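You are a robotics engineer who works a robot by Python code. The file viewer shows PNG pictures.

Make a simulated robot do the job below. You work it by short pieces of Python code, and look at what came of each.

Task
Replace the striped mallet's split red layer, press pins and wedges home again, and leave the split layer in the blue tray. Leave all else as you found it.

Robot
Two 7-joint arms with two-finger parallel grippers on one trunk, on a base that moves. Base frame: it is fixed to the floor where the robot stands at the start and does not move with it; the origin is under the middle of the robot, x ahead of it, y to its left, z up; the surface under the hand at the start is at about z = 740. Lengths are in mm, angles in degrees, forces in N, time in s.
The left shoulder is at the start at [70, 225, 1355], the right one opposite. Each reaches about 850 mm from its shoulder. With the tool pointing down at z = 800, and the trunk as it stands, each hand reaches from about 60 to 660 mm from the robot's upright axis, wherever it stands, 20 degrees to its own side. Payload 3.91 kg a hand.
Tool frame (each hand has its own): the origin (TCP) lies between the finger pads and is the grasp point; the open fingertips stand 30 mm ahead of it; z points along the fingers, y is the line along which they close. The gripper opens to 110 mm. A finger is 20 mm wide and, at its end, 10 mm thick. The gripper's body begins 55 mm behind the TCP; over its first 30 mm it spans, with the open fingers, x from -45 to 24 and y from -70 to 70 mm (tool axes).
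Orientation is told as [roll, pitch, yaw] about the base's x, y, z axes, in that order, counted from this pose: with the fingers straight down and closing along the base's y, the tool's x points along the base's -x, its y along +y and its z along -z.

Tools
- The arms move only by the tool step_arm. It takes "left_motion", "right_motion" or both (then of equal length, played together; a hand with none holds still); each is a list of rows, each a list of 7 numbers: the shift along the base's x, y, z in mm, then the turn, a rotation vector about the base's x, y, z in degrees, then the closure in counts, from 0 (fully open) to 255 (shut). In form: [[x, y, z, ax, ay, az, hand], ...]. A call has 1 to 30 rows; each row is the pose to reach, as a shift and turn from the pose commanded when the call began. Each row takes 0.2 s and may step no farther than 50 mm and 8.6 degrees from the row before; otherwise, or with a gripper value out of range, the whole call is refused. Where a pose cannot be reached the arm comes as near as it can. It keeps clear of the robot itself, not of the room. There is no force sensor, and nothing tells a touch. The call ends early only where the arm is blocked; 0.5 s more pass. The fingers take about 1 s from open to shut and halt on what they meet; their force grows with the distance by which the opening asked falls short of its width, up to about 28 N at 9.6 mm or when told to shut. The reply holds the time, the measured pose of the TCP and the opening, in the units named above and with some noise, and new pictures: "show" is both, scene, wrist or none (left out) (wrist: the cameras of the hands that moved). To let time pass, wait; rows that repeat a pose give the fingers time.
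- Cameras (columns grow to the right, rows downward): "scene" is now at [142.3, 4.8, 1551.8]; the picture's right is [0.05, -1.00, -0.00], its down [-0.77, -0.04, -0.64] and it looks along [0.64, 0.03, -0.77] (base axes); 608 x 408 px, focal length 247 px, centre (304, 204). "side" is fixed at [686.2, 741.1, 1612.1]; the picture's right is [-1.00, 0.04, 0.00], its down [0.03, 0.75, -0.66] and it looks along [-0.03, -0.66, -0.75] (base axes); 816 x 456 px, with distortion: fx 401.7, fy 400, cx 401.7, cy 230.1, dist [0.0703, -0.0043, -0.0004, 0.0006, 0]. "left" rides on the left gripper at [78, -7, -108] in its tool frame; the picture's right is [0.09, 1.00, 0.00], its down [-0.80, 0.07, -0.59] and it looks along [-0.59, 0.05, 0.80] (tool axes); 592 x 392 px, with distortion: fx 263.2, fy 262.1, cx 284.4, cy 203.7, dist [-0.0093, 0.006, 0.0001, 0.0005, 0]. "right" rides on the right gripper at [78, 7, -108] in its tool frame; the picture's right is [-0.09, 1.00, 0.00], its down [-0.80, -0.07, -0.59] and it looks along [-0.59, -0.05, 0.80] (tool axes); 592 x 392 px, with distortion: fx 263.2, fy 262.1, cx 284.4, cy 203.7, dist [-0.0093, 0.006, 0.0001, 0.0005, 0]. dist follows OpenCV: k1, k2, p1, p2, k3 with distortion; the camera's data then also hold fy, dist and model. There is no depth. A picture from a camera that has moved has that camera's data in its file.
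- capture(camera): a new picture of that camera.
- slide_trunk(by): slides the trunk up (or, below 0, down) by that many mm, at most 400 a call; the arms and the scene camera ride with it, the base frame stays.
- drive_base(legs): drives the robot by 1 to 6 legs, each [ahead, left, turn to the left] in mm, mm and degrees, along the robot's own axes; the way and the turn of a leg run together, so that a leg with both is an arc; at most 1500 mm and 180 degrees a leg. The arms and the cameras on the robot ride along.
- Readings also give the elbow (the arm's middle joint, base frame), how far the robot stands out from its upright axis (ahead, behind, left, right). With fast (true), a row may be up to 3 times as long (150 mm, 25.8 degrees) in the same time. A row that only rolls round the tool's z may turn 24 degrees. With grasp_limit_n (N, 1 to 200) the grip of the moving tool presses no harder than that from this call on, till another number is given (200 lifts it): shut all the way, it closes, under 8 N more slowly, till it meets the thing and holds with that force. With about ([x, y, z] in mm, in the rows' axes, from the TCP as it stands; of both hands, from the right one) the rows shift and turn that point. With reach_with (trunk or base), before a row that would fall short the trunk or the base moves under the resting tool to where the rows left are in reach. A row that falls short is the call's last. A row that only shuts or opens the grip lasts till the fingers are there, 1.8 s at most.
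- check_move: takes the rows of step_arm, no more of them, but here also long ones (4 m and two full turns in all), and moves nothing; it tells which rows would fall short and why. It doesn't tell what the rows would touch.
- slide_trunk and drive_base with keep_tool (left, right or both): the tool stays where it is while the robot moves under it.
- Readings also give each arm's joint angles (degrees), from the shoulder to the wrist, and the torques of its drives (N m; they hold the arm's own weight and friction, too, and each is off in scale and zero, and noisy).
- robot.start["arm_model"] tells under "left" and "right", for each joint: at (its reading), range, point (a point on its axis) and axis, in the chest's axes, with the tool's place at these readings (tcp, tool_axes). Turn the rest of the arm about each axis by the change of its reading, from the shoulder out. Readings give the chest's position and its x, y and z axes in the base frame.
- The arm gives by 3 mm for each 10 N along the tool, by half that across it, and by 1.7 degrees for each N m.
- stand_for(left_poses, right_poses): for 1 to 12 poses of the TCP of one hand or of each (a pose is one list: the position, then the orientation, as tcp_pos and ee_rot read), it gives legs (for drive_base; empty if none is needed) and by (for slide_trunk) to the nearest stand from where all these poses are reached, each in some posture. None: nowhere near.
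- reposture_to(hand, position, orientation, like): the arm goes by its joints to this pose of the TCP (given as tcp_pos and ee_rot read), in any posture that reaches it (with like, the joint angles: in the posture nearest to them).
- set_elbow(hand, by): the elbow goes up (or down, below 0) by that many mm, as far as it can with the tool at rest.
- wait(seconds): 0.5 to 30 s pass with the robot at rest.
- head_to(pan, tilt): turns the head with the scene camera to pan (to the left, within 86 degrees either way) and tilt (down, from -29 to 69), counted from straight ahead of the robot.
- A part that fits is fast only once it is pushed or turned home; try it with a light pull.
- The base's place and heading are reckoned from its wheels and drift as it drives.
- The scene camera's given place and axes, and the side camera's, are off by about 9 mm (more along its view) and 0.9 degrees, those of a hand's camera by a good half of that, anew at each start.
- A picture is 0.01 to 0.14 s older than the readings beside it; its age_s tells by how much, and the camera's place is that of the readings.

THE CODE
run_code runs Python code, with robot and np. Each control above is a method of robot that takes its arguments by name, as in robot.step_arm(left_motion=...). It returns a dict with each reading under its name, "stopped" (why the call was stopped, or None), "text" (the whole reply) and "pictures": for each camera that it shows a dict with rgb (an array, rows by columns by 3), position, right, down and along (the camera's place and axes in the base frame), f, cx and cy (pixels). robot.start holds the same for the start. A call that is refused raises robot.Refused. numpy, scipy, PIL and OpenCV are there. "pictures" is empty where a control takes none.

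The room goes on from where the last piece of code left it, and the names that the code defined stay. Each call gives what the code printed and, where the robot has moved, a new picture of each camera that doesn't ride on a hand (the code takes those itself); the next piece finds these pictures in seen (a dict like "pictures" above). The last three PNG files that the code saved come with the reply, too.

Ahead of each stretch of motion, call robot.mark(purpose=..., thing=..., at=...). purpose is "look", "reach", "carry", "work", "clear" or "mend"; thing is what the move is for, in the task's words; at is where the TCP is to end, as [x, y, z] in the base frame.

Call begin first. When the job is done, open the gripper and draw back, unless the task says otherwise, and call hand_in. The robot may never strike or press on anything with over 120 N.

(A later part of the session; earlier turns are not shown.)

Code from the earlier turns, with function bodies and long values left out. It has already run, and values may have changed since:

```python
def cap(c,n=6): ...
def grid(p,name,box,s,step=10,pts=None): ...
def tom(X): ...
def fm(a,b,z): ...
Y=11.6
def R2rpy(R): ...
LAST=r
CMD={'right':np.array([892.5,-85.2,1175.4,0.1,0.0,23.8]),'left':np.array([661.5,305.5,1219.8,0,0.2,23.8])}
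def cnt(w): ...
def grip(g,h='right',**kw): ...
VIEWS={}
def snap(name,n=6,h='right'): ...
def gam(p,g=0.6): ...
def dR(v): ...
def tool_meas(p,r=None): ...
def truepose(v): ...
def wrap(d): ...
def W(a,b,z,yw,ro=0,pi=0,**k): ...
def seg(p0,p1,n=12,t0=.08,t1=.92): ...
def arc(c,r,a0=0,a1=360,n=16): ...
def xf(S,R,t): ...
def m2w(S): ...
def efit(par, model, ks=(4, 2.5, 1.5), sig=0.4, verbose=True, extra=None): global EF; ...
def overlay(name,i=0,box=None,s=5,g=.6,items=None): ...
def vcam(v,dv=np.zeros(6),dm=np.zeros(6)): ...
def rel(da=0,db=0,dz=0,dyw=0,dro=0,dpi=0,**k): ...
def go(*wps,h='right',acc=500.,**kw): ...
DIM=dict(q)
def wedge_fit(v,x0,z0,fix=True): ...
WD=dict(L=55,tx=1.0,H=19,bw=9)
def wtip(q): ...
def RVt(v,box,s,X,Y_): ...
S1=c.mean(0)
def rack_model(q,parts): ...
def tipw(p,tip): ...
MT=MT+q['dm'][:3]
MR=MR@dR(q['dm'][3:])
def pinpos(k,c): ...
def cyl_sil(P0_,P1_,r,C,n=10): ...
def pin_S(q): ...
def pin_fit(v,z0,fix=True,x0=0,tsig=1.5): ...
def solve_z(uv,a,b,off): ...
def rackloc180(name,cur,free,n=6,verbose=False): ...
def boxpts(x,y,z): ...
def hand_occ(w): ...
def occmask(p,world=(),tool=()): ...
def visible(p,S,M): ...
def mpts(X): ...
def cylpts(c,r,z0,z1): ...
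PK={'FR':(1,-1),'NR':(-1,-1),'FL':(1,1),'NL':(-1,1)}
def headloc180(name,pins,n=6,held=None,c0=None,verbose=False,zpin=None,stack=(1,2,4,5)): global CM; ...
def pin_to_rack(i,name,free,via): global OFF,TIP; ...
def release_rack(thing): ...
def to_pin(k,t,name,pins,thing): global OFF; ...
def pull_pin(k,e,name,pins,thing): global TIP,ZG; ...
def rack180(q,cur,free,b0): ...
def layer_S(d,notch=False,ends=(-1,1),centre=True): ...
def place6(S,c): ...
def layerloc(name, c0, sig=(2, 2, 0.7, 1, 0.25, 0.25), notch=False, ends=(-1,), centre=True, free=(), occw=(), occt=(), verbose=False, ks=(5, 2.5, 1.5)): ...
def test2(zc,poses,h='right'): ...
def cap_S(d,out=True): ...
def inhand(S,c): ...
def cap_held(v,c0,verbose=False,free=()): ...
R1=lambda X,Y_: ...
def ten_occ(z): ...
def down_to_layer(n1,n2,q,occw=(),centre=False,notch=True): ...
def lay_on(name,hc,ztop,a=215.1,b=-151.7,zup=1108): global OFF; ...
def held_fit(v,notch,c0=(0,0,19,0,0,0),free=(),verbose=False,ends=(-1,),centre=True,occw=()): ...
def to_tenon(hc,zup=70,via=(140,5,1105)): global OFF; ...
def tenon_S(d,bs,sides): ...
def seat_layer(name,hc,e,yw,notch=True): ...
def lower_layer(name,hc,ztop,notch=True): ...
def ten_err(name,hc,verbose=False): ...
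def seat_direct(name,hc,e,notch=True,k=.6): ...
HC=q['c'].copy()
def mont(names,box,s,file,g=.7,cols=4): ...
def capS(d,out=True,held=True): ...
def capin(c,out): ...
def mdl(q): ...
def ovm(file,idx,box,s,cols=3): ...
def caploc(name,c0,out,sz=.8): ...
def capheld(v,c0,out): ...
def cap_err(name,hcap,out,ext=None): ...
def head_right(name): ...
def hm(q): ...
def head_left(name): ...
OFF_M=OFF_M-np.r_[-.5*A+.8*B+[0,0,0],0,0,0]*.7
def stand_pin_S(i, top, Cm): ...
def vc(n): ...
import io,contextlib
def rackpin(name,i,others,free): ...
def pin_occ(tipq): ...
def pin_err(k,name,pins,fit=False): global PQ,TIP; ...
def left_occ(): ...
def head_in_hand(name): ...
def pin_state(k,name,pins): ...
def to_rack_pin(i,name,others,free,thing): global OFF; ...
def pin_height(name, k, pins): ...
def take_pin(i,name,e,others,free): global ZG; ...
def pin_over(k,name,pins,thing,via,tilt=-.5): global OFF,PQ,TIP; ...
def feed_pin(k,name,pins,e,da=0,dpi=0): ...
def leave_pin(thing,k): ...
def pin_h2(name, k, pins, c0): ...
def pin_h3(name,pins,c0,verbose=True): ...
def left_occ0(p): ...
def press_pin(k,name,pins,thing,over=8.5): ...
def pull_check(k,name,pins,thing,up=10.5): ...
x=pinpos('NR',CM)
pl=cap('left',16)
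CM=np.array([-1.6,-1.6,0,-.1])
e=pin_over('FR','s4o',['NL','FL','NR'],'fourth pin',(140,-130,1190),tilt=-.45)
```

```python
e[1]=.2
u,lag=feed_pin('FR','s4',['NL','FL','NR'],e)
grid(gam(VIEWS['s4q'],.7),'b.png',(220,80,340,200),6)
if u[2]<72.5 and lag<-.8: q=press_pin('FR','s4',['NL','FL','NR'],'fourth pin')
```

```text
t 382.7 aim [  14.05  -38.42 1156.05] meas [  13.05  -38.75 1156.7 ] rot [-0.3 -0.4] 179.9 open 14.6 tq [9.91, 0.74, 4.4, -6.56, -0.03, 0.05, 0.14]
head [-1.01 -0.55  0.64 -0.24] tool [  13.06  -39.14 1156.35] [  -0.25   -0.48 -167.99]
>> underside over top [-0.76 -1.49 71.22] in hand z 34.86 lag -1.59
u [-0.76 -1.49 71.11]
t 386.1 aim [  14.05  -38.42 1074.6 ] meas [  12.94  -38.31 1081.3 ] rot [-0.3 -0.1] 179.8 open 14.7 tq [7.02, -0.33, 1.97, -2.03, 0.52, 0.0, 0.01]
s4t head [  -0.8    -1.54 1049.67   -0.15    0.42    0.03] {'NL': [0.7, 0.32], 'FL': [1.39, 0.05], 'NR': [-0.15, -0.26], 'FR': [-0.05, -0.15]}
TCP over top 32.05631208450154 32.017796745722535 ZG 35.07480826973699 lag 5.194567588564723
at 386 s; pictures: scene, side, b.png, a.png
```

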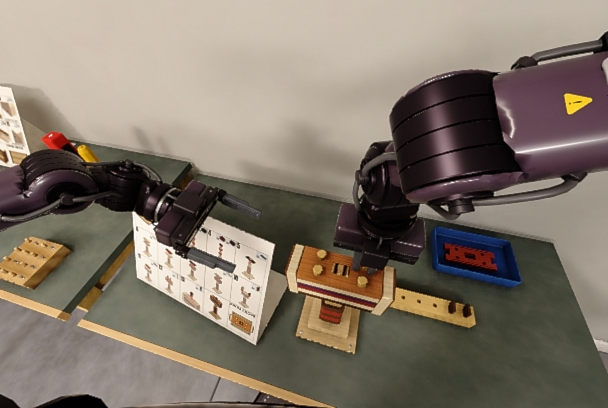

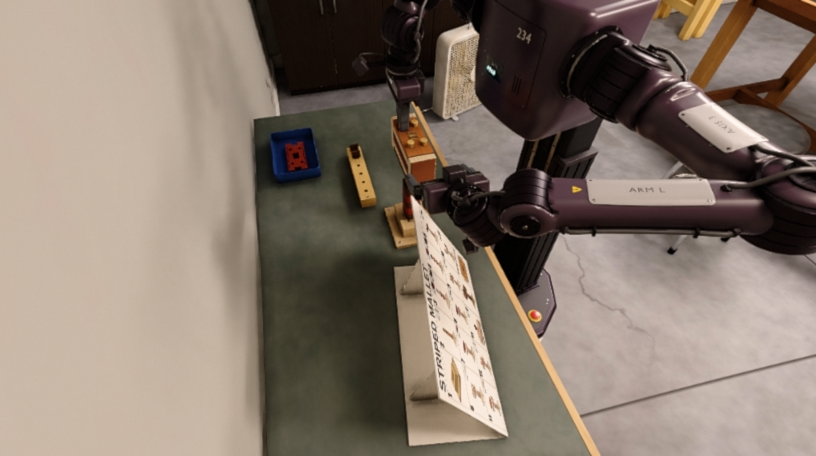

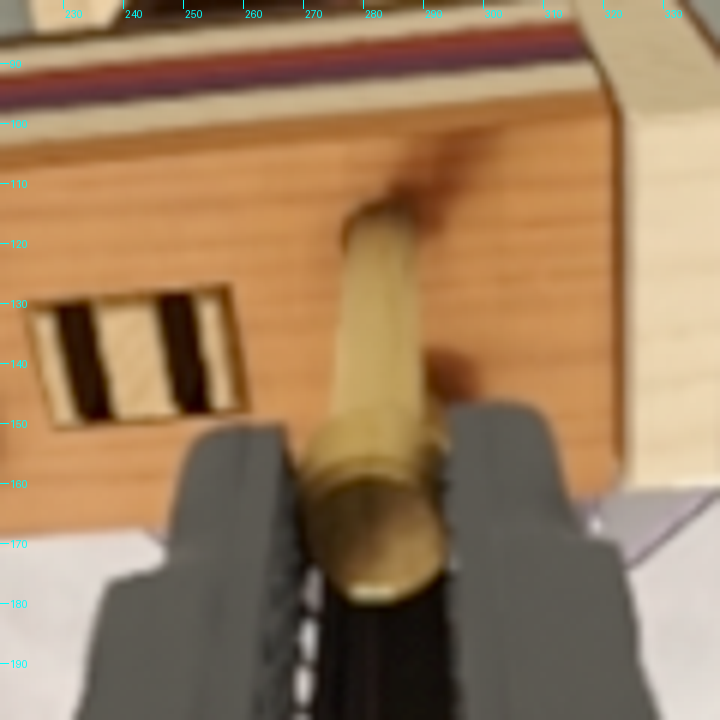

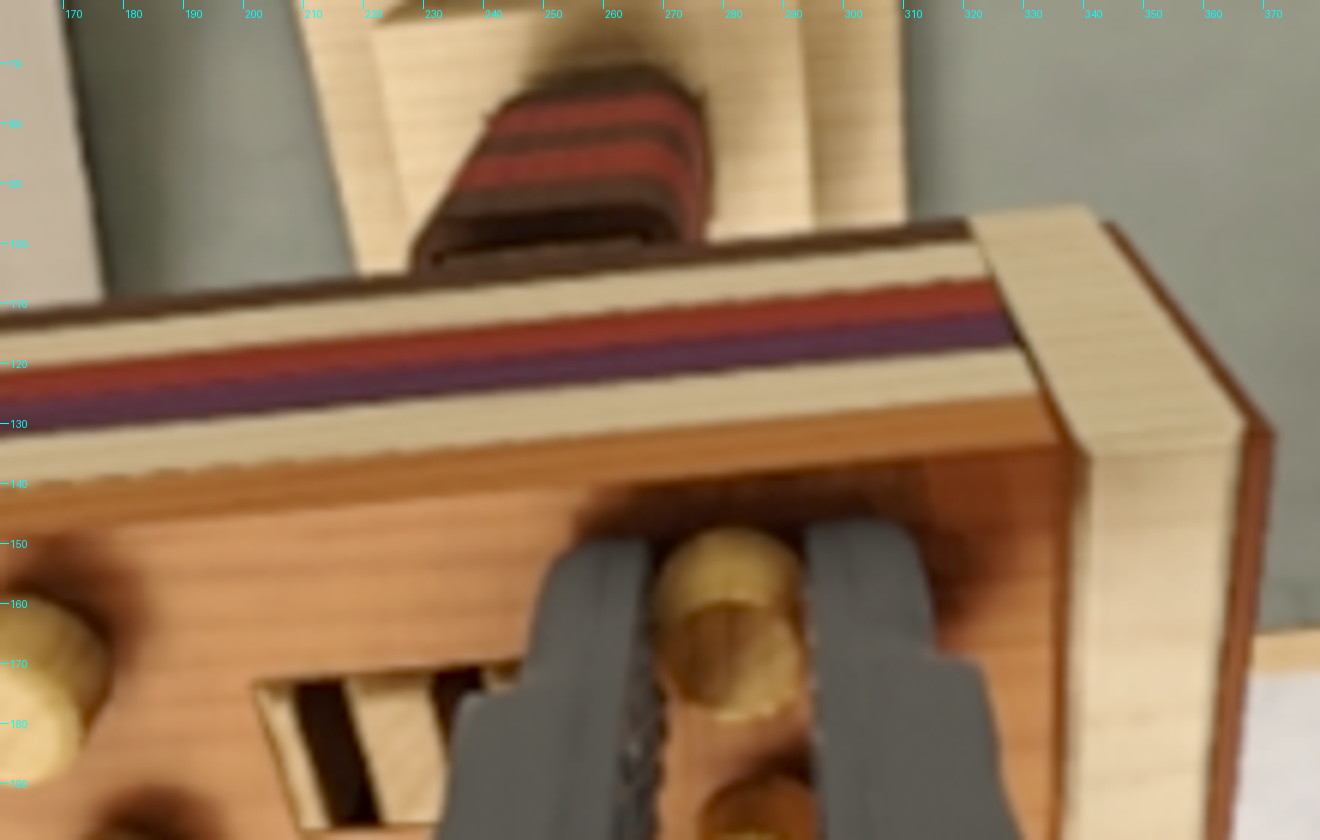

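```python
CM=np.array([-.3,-.5,0,-.15])
q2=pull_check('FR','s4',['NL','FL','NR'],'fourth pin',up=10)
mont(['s4t','s4u'],(185,100,350,200),5.5,'a.png',cols=2)
mont(['w1g','w1o','k1','k4','k7','w2a','w2g','w2o','k8','k11','v3','v2'],(200,80,370,230),2.7,'b.png',cols=4)
print(S1 if 'S1' in globals() else None)
for n in ['w1g','w1o','k4','k5','k6','k7','w2a','w2g','w2o','k9','k10','k11']:
    print(n,tom(truepose(n)[:3]),wrap(truepose(n)-VIEWS[n]['cmd']),VIEWS[n]['r']['right_opening'],tom(VIEWS[n]['true'][:3]) if 'true' in VIEWS[n] else '')
```

```text
t 387.2 aim [  14.05  -38.42 1084.6 ] meas [  12.87  -39.12 1083.1 ] rot [-0.3 -0.5] 179.8 open 14.6 tq [12.64, 1.29, 6.14, -6.86, -0.21, 0.12, 0.07]
s4u head [  -0.71   -1.34 1049.24   -0.16   -0.06    0.16] {'NL': [0.94, 0.31], 'FL': [1.77, 0.16], 'NR': [0.16, -0.24], 'FR': [0.16, -0.27]}
TCP over top 33.153724220837375 lag -4.0945829682646036
[  99.82 -295.5   770.  ]
w1g [   0.37   -8.59 1084.2 ] [-1.06 -1.03 -0.35 -0.05  0.15 -0.14] 26.9 
w1o [  -0.71   -6.33 1152.82] [-2.59  0.95  3.77 -0.09  0.12 -0.11] 26.9 
k4 [  99.01 -332.24  822.32] [-2.53  2.28  0.82  0.09 -0.19 -0.12] 26.9 [  99.1  -333.15  822.43]
k5 [ 100.67 -332.18  814.92] [-1.24  2.31  0.42  0.3  -0.13 -0.17] 26.9 [ 100.51 -332.54  814.8 ]
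k6 [ 100.24 -331.55  810.54] [-1.8   2.83 -0.46  0.33 -0.16 -0.14] 26.9 [ 100.52 -332.01  810.81]
k7 [ 101.45 -331.05  807.83] [-0.71  3.58 -3.17 -0.11  0.05 -0.13] 41.9 [ 100.86 -331.03  808.61]
w2a [  -0.2     7.6  1091.37] [-0.93  3.64 -1.81 -0.03  0.09  0.05] 41.9 
w2g [   0.35    8.94 1084.78] [-0.46  4.08 -1.39  0.15  0.35 -0.12] 26.7 
w2o [  -1.49    8.49 1142.6 ] [-2.16  3.26 -1.57  0.12  0.32 -0.09] 26.7 
k9 [ 100.13 -295.76  835.7 ] [ 0.09  3.49 -1.49 -0.11  0.16 -0.18] 26.7 [  99.68 -296.54  835.97]
k10 [  99.06 -295.28  810.69] [-0.85  3.49 -2.   -0.08  0.16 -0.23] 26.7 [  99.64 -296.19  811.29]
k11 [  99.31 -295.45  810.51] [-0.58  3.37 -2.18 -0.07  0.06 -0.17] 39.9 [  99.77 -296.13  810.86]
at 387 s; pictures: scene, side, a.png, b.png
```

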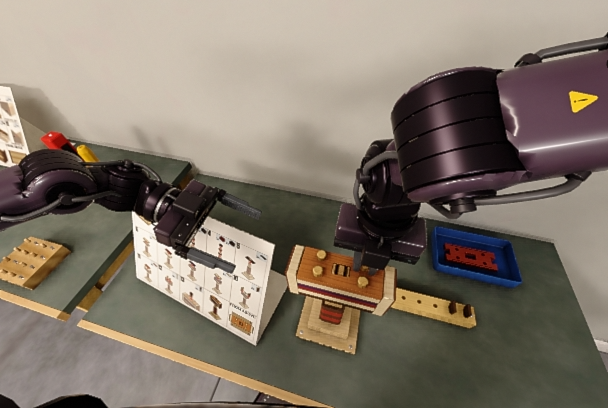

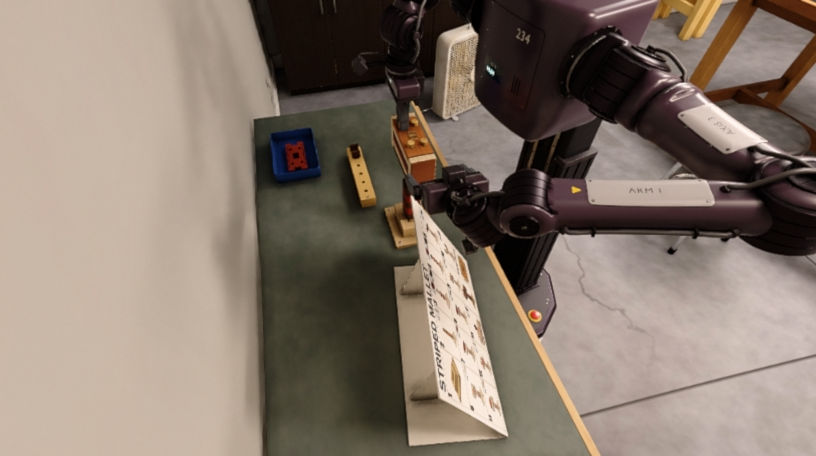

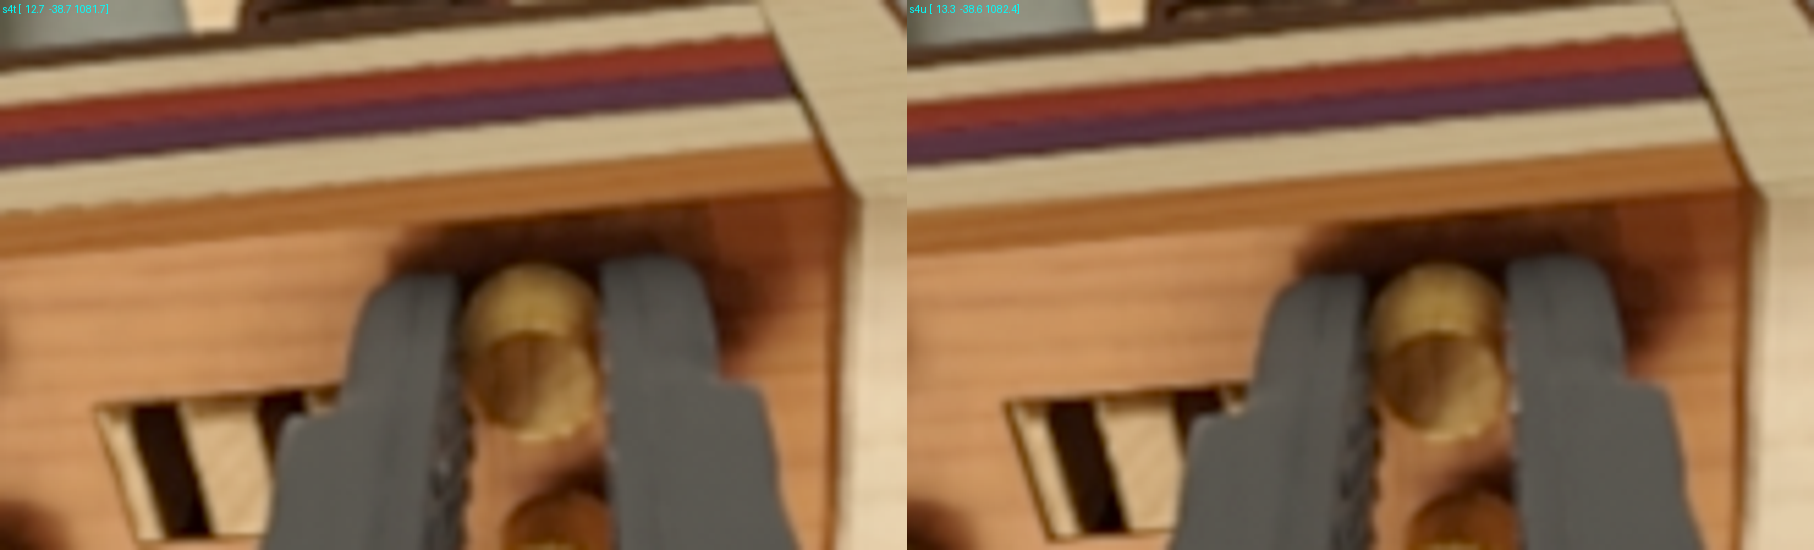

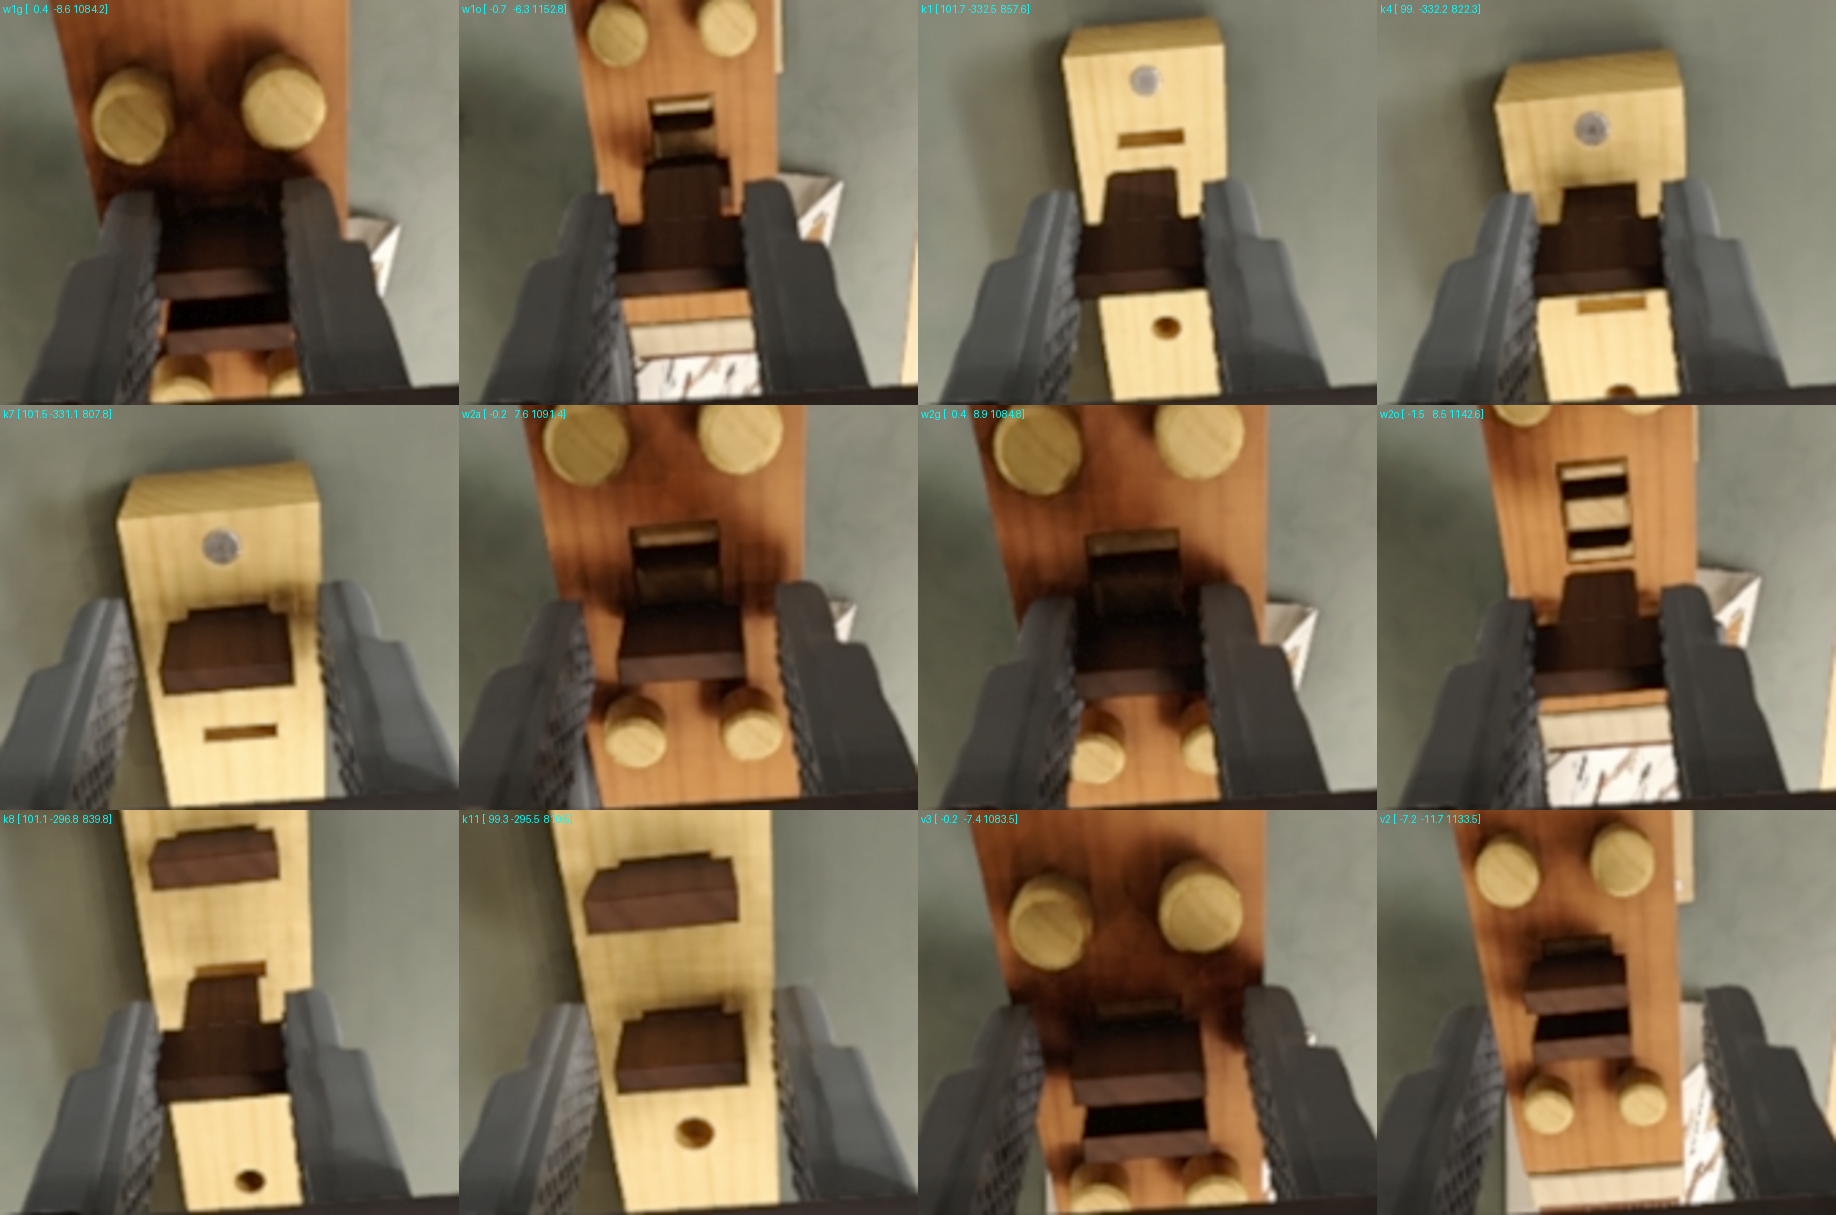

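```python
def wedgeW(top,tilt=0,both=True):
    # wedge standing in the mallet frame, seen from -b; top = centre of head top
    H=WD['H']; S=[seg((-13.9,3.17,0),(13.9,3.17,0),10),seg((-13.9,-3.17,0),(13.9,-3.17,0),8)]
    S+=[seg((s_*13.9,-3.17,0),(s_*13.9,3.17,0),4,.2,.8) for s_ in(1,-1)]+[seg((s_*13.9,-3.17,-2),(s_*13.9,-3.17,-H+2),4) for s_ in(1,-1)]
    return xf(np.vstack(S),dR([tilt,0,0]),np.array(top))
obs=[('k7',1),('k8',1),('k9',1),('k10',1),('k11',1),('k11',0)]
WT={0:[99.8,-295.5],1:[99.8,-330.3]}
viss={(n,i):visible(VIEWS[n],m2w(wedgeW(np.r_[WT[i],799.5])),occmask(VIEWS[n])) for n,i in obs}
q=efit(dict(z=(799.5,2),w0=(WT[0],1.5),w1=(WT[1],1.5)),lambda q:[(*vc(n),m2w(wedgeW(np.r_[q[f'w{i}'],q['z']])[viss[n,i]])) for n,i in obs],ks=(4,2.5,1.5))
with contextlib.redirect_stdout(io.StringIO()): ovm('a.png',[0,1,2,3,4,5],(220,60,350,230),3.6)
```

```text
z 797.8 +- 0.18
  w0 [  99.77 -295.3 ] +- [0.06 0.13]
  w1 [  99.91 -330.17] +- [0.03 0.07]
  n [(33, 34), (34, 34), (34, 34), (34, 34), (34, 34), (34, 34)] med px [0.14, 0.23, 0.26, 0.26, 0.27, 0.19]
at 387 s; pictures: t.png, a.png
```

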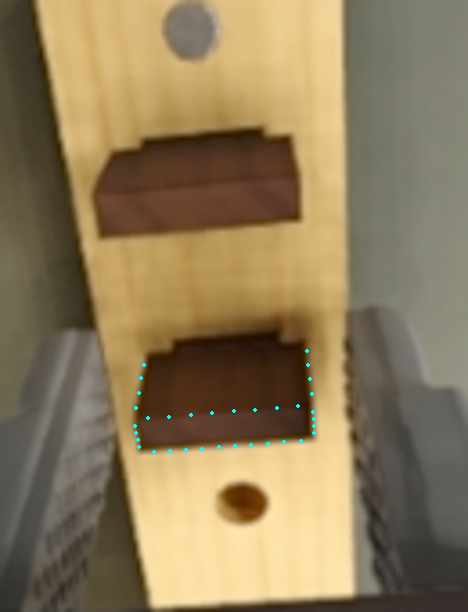

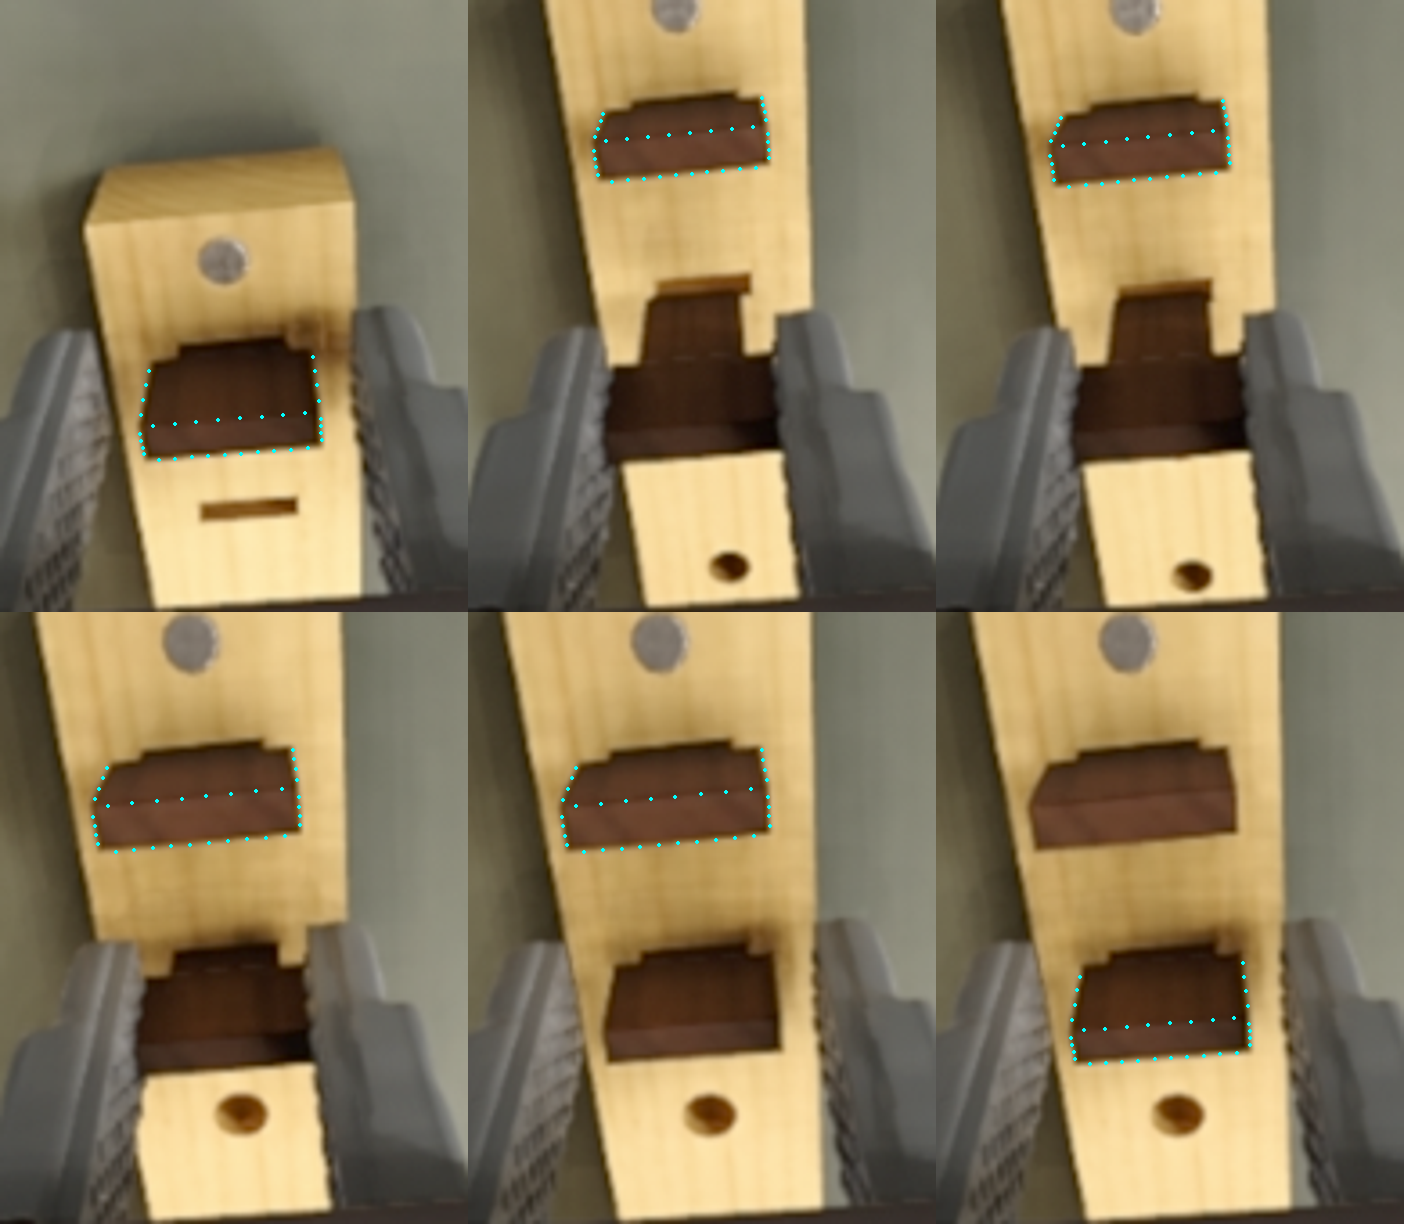

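```python
leave_pin('fourth pin','FR'); snap('s4v',8)
WT={0:np.array([99.8,-295.3]),1:np.array([99.9,-330.2])}; WZ=797.8
def wedge_loc(name,i,others):
    p=snap(name,8); M=occmask(p); T,Rt=tool_meas(p)
    Sr=rack_model({},['end']); Sr=Sr[visible(p,m2w(Sr),M)]
    So=np.vstack([Sr]+[wedgeW(np.r_[WT[j],WZ]) for j in others]); v=visible(p,m2w(wedgeW(np.r_[WT[i],WZ])),M)
    q=efit(dict(d=([0,0,0],[1,1,.4]),w=(WT[i],.6)),lambda q:[(*vcam(name,np.r_[q['d'],0,0,0]),m2w(np.vstack([So,wedgeW(np.r_[q['w'],WZ])[v]])))],ks=(3,2,1.5),verbose=False)
    t=tom(T+q['d']); e=np.r_[q['w'],WZ]-t; print('tool',t,'d',q['d'],'wedge',q['w'],'e',e,R2rpy(Rt)-[0,0,Y]); return e
OFF_W=np.array([-.9,3.0,-1.5,0,.05,-.15])
robot.mark(purpose='reach',thing='first wedge',at=list(fm(*WT[0],809.3)))
w0=rel(dz=32,r=14,v=110); OFF=OFF_W.copy()
go(w0,W(132,-130,1098,160,r=80,g=cnt(36)),W(135,-235,985,115,r=80),W(*WT[0],885,90,r=35,g=cnt(42)),W(*WT[0],826,90,v=90))
e=wedge_loc('t1a',0,[1]); overlay('a.png',0,(200,10,370,220),4)
pl=cap('left',16); grid(gam(pl,.9),'b.png',(245,112,320,152),20,step=5); PL4=pl
```

```text
t 393.8 aim [  99.8 -295.3  826. ] meas [ 100.07 -293.55  826.4 ] rot [0.  0.2] 90.2 open 41.8 tq [10.71, 1.6, 6.0, 0.64, -0.18, -0.09, 0.13]
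tool [  98.54 -294.69  825.89] d [-0.41 -1.77 -0.1 ] wedge [  99.74 -295.29] e [  1.2   -0.6  -28.09] [ 0.06  0.16 90.21]
a.png (200, 10, 370, 220) 4
at 394 s; pictures: scene, side, a.png, b.png
```

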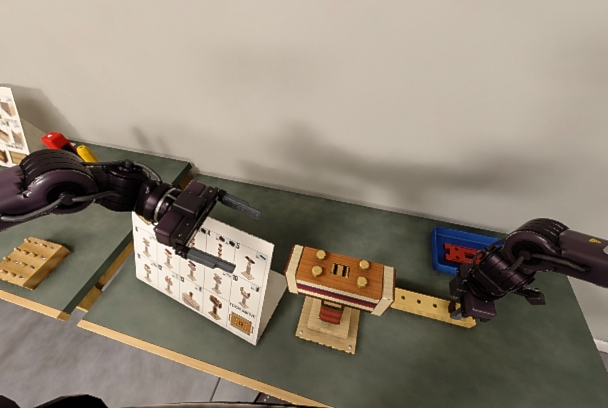

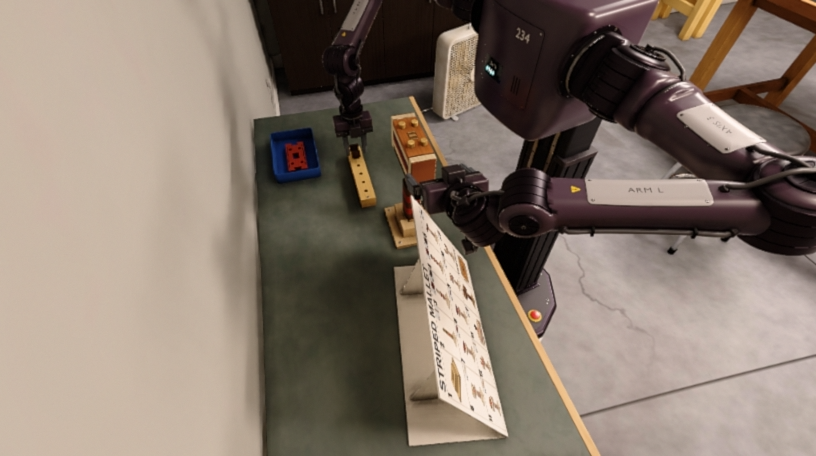

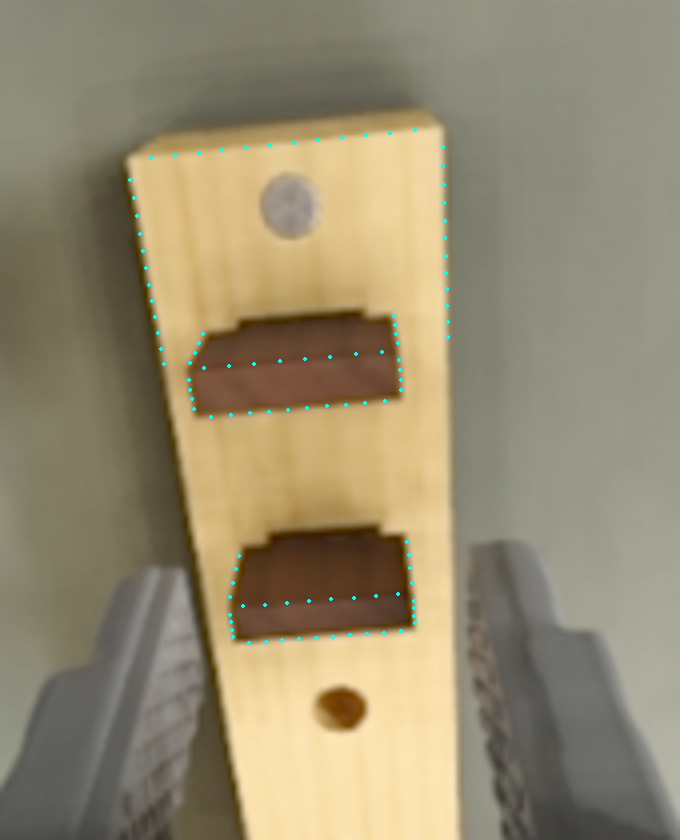

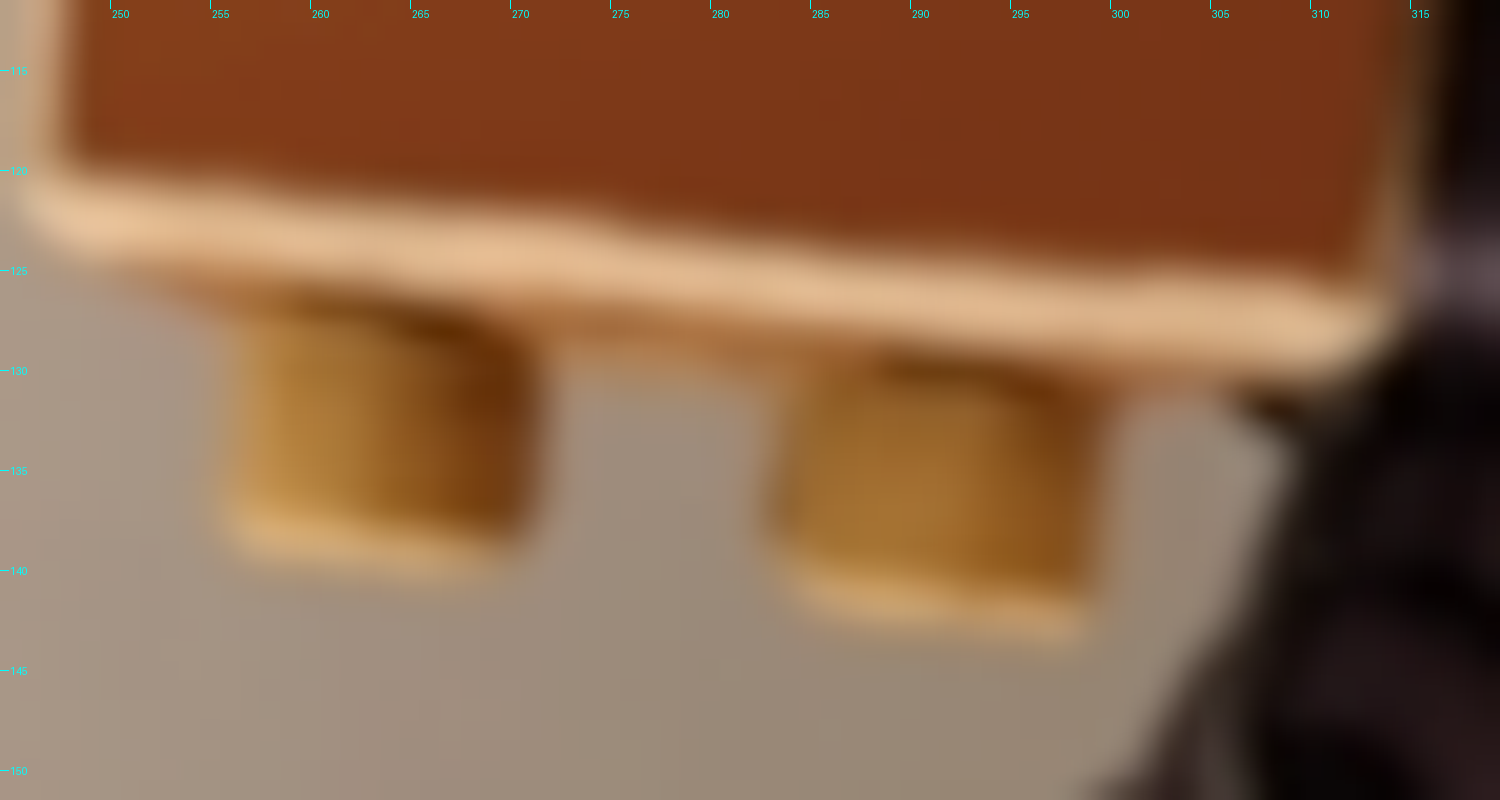

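```python
def take_wedge(name,i,others,e,boff=0):
    global ZW,XW
    go(rel(da=e[0]*.7,db=(e[1]+boff)*.8,dz=e[2]+11.5,v=35))
    e=wedge_loc(name+'b',i,others); assert abs(e[0])<2.6 and abs(e[1]+boff)<2.2 and 9<-e[2]<14,e
    grip(255); assert 25.5<LAST['right_opening']<28.5
    snap(name+'g',4); ZW=-e[2]+(truepose(name+'g')[2]-truepose(name+'b')[2])*.5; XW=-e[1]; print('ZW',ZW,'XW',XW)
def wedge_occ(q):
    R=dR([q['r'],q['t'],0]); return [boxpts((-3.3,3.3),(-14,14),(0,22))@R.T+q['c'],boxpts((-3,3),(-9.4,9.4),(22,55))@R.T+q['c']]
def head90(name,c0,held=(),wedges=(),verbose=False):
    p=VIEWS[name]; D=DIM; w,z=D['w'],D['z']; T,Rt=tool_meas(p); Cm=tom(vcam(name)[2]); pins=list(PK)
    c0=np.r_[c0[:2],z,c0[2],0,0]; cm=np.r_[c0[:2],0,c0[3]]; Tm=lambda S,c:m2w(place6(S,c))
    S1_=np.vstack([seg((s_*w,-68,0),(s_*w,68,0),28) for s_ in(1,-1)]+[seg((-w,-70,0),(w,-70,0),0)][:0]+[seg((-10,-15.2,0),(10,-15.2,0),6)]+[seg((s_*10.2,-15,0),(s_*10.2,0,0),4) for s_ in(1,-1)])
    tz=1051.4-z
    S3=np.vstack([seg((-6,b,tz),(6,b,tz),7) for b in(-10.82,-4.06,4.06,10.82)])
    wo=[mpts(boxpts((-14+cm[0],14+cm[0]),(sb*7.4-3.3+cm[1],sb*7.4+3.3+cm[1]),(1051,1075))) for sb in wedges]
    S1_=S1_[visible(p,Tm(S1_,c0),occmask(p,wo+[mpts(cylpts(pinpos(j,cm),8.5,z,z+13)) for j in pins],held))]
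    S3=S3[visible(p,Tm(S3,c0),occmask(p,wo,held))]
    S2=[]
    for k in pins:
        a,b=PK[k][0]*D['pa'],PK[k][1]*D['pb']; an=np.degrees(np.arctan2(b-Cm[1],a-Cm[0])); S2.append(arc((a,b,11.3),D['pr'],an-70,an+70,8))
    S2=np.vstack(S2); S2=S2[visible(p,Tm(S2,c0),occmask(p,wo,held))]
    S=np.vstack([S1_,S2,S3,S3])
    q=efit(dict(c=(c0,[1.5,1.5,.4,.5,.2,.2])),lambda q:[(*vcam(name),Tm(S,q['c']))],ks=(4,2.5,1.5),verbose=verbose); print('head',q['c'],'tool',tom(T),R2rpy(Rt)-[0,0,Y]); p['true']=truepose(name); return q['c']
def wedge_err(name,sb,wedges=(),fit=False):
    global WQ,HC
    snap(name,8)
    if fit: WQ=wedge_fit(name,XW,ZW,True); print('wedge',WQ['c'],WQ['t'],WQ['r'],'tip',wtip(WQ)); overlay('b.png',0,(230,110,340,215),8)
    HC=head90(name,[HC[0],HC[1],HC[3]],wedge_occ(WQ),wedges); overlay('a.png',0,(200,40,370,230),5)
    slot=dR([0,0,HC[3]])@np.array([0,sb*7.44,1.77])+HC[:3]; e=tipw(VIEWS[name],wtip(WQ))-slot; print('tip err',e); return e
def wedge_over(name,sb,wedges,thing):
    global OFF
    b=HC[1]+sb*7.44+XW; z=1051.4+ZW+55
    robot.mark(purpose='carry',thing=thing+' (into its slot)',at=list(fm(HC[0],b,1075+ZW+8)))
    w0=rel(dz=32,v=50); w1=rel(dz=110,r=50,v=170); OFF=OFF_M.copy()+np.r_[0,0,.3,0,.15,0]
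    go(w0,w1,W(140,-215,1010,90,r=80),W(130,-85,1155,90,r=70),W(HC[0],b,z+32,90,r=18),W(HC[0],b,z+5.5,90,v=40))
    return wedge_err(name,sb,wedges,True)
HC=np.array([-.6,-.6,1049.6,-.1,0,0])
take_wedge('t1',0,[1],e)
e=wedge_over('t1o',1,(),'first wedge')
```

```text
t 394.8 aim [ 100.64 -295.78  809.41] meas [ 100.41 -294.85  808.3 ] rot [0.  0.2] 90.2 open 41.8 tq [10.79, 1.32, 5.75, -0.07, -0.06, -0.06, 0.03]
tool [  99.74 -294.8   808.39] d [ 0.13 -0.44  0.37] wedge [  99.75 -295.38] e [  0.01  -0.58 -10.59] [ 0.09  0.19 90.18]
t 395.7 aim [ 100.64 -295.78  809.41] meas [ 101.29 -294.53  809.  ] rot [-0.2  0.2] 90.3 open 27.0 tq [10.29, 1.63, 5.59, 0.17, -0.04, -0.08, 0.1]
ZW 11.207906985343072 XW 0.5824903570134552
t 400.9 aim [  -0.6     7.42 1123.11] meas [  -0.32    5.74 1124.4 ] rot [0.  0.2] 90.2 open 27.0 tq [10.8, 2.8, 5.07, -5.97, -0.06, -0.06, 0.11]
wedge [-0.08 -0.24 10.78] 0.9702288750143695 0.15553882058394844 tip [ 0.85 -0.39 65.72]
b.png (230, 110, 340, 215) 8
head [   0.29   -0.58 1051.04   -0.07    0.03   -0.04] tool [   0.02    6.64 1123.94] [ 0.08  0.15 90.21]
a.png (200, 40, 370, 230) 5
tip err [ 0.02 -1.23  5.42]
at 401 s; pictures: scene, side, b.png, a.png
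```

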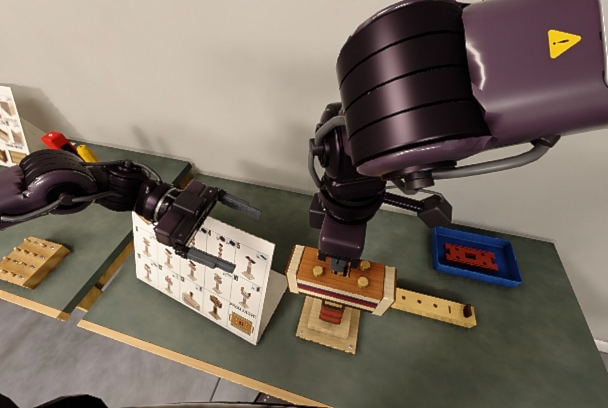

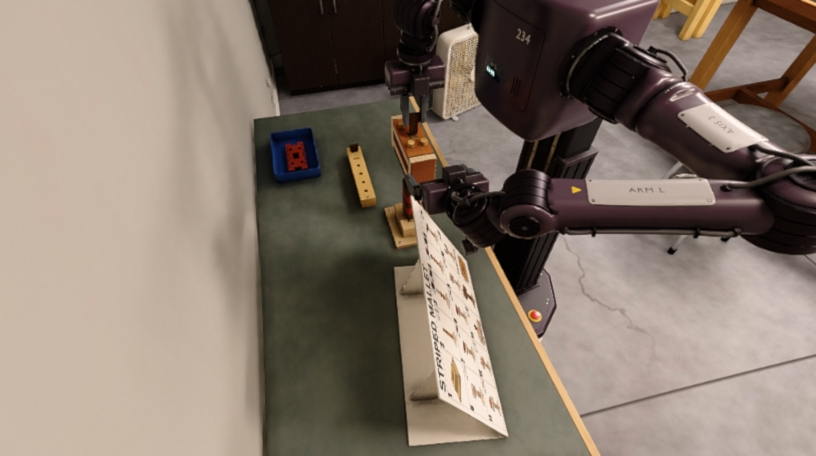

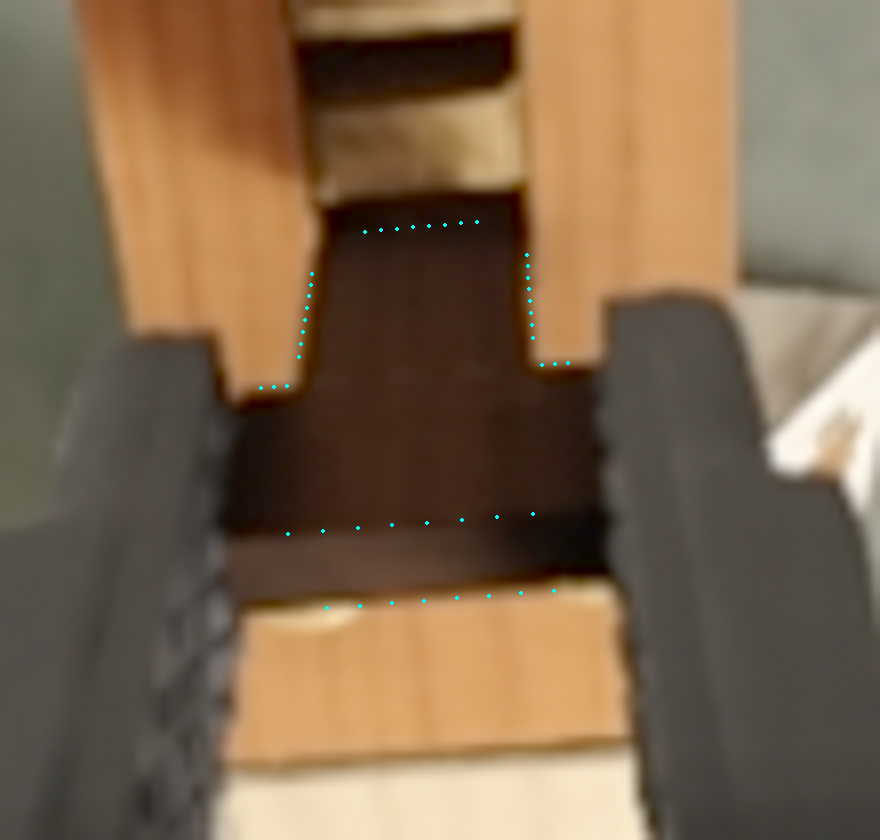

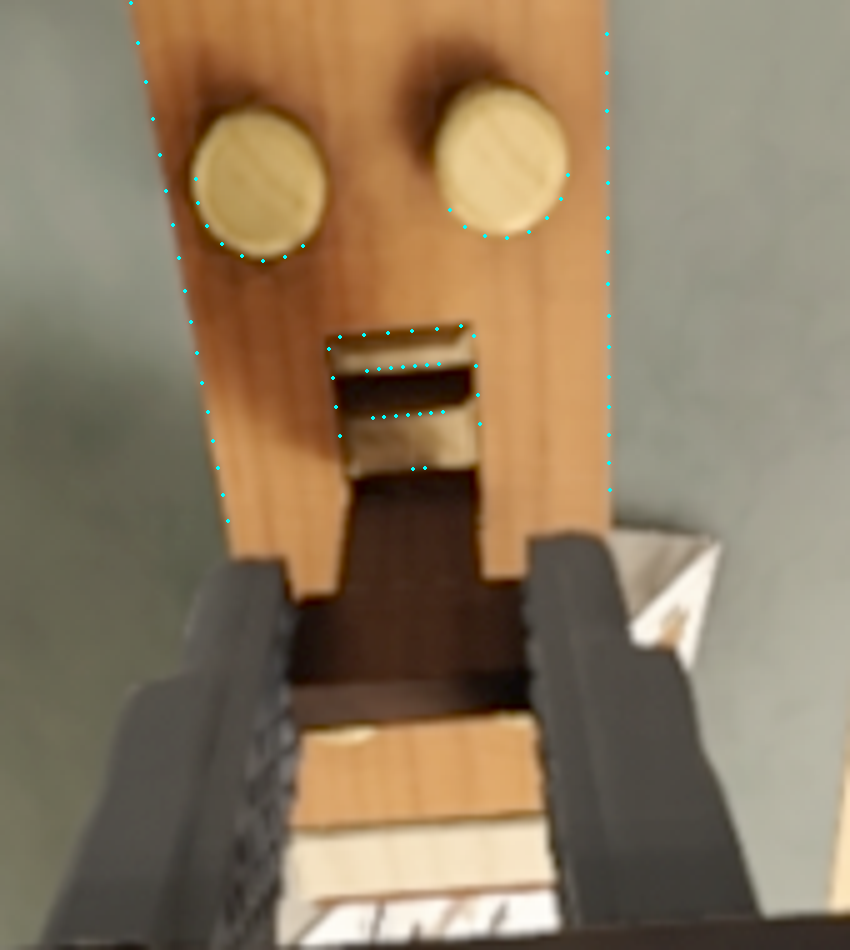

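```python
def wedge_state(name,sb,wedges=()):
    global HC
    snap(name,8); HC=head90(name,[HC[0],HC[1],HC[3]],wedge_occ(WQ),wedges); overlay('a.png',0,(200,40,370,230),5)
    S=lambda z:xf(np.vstack([seg((-3.17,-8,0),(-3.17,11,0),8)]),np.eye(3),np.array([WQ['c'][0],WQ['c'][1],z]))
    z=efit(dict(z=(WQ['c'][2],1.5)),lambda q:[(VIEWS[name],MR,MT,S(q['z']))],ks=(3,2,1.5),verbose=False)['z']
    t=truepose(name); print('>> wedge top z',round(t[2]-z,2),'over head',round(t[2]-z-HC[2],2),'in hand',round(z,2),'lag',round(t[2]-CMD['right'][2],2),'top b rel',round(tom(t[:3])[1]-WQ['c'][0]-HC[1],2)); return t[2]-z,t[2]-CMD['right'][2]
print('lag0',truepose('t1o')[2]-CMD['right'][2])
go(rel(db=1.0,dz=-4,v=15),rel(db=1.0,dz=-17,v=16))
wz,lag=wedge_state('t1q',1)
grid(gam(cap('left',8),.9),'b.png',(245,112,320,202),10,step=5)
```

```text
lag0 -0.7300425307698788
t 402.5 aim [  -0.6     8.42 1106.11] meas [  -0.64    6.63 1106.2 ] rot [0.1 0.2] 90.2 open 27.0 tq [11.65, 3.13, 5.08, -5.42, -0.1, -0.06, 0.01]
head [  -0.33   -0.92 1050.26   -0.05    0.18   -0.05] tool [  -0.18    7.04 1105.75] [ 0.11  0.14 90.21]
a.png (200, 40, 370, 230) 5
>> wedge top z 1095.02 over head 44.76 in hand 10.72 lag -1.93 top b rel 8.04
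at 403 s; pictures: scene, side, a.png, b.png
```

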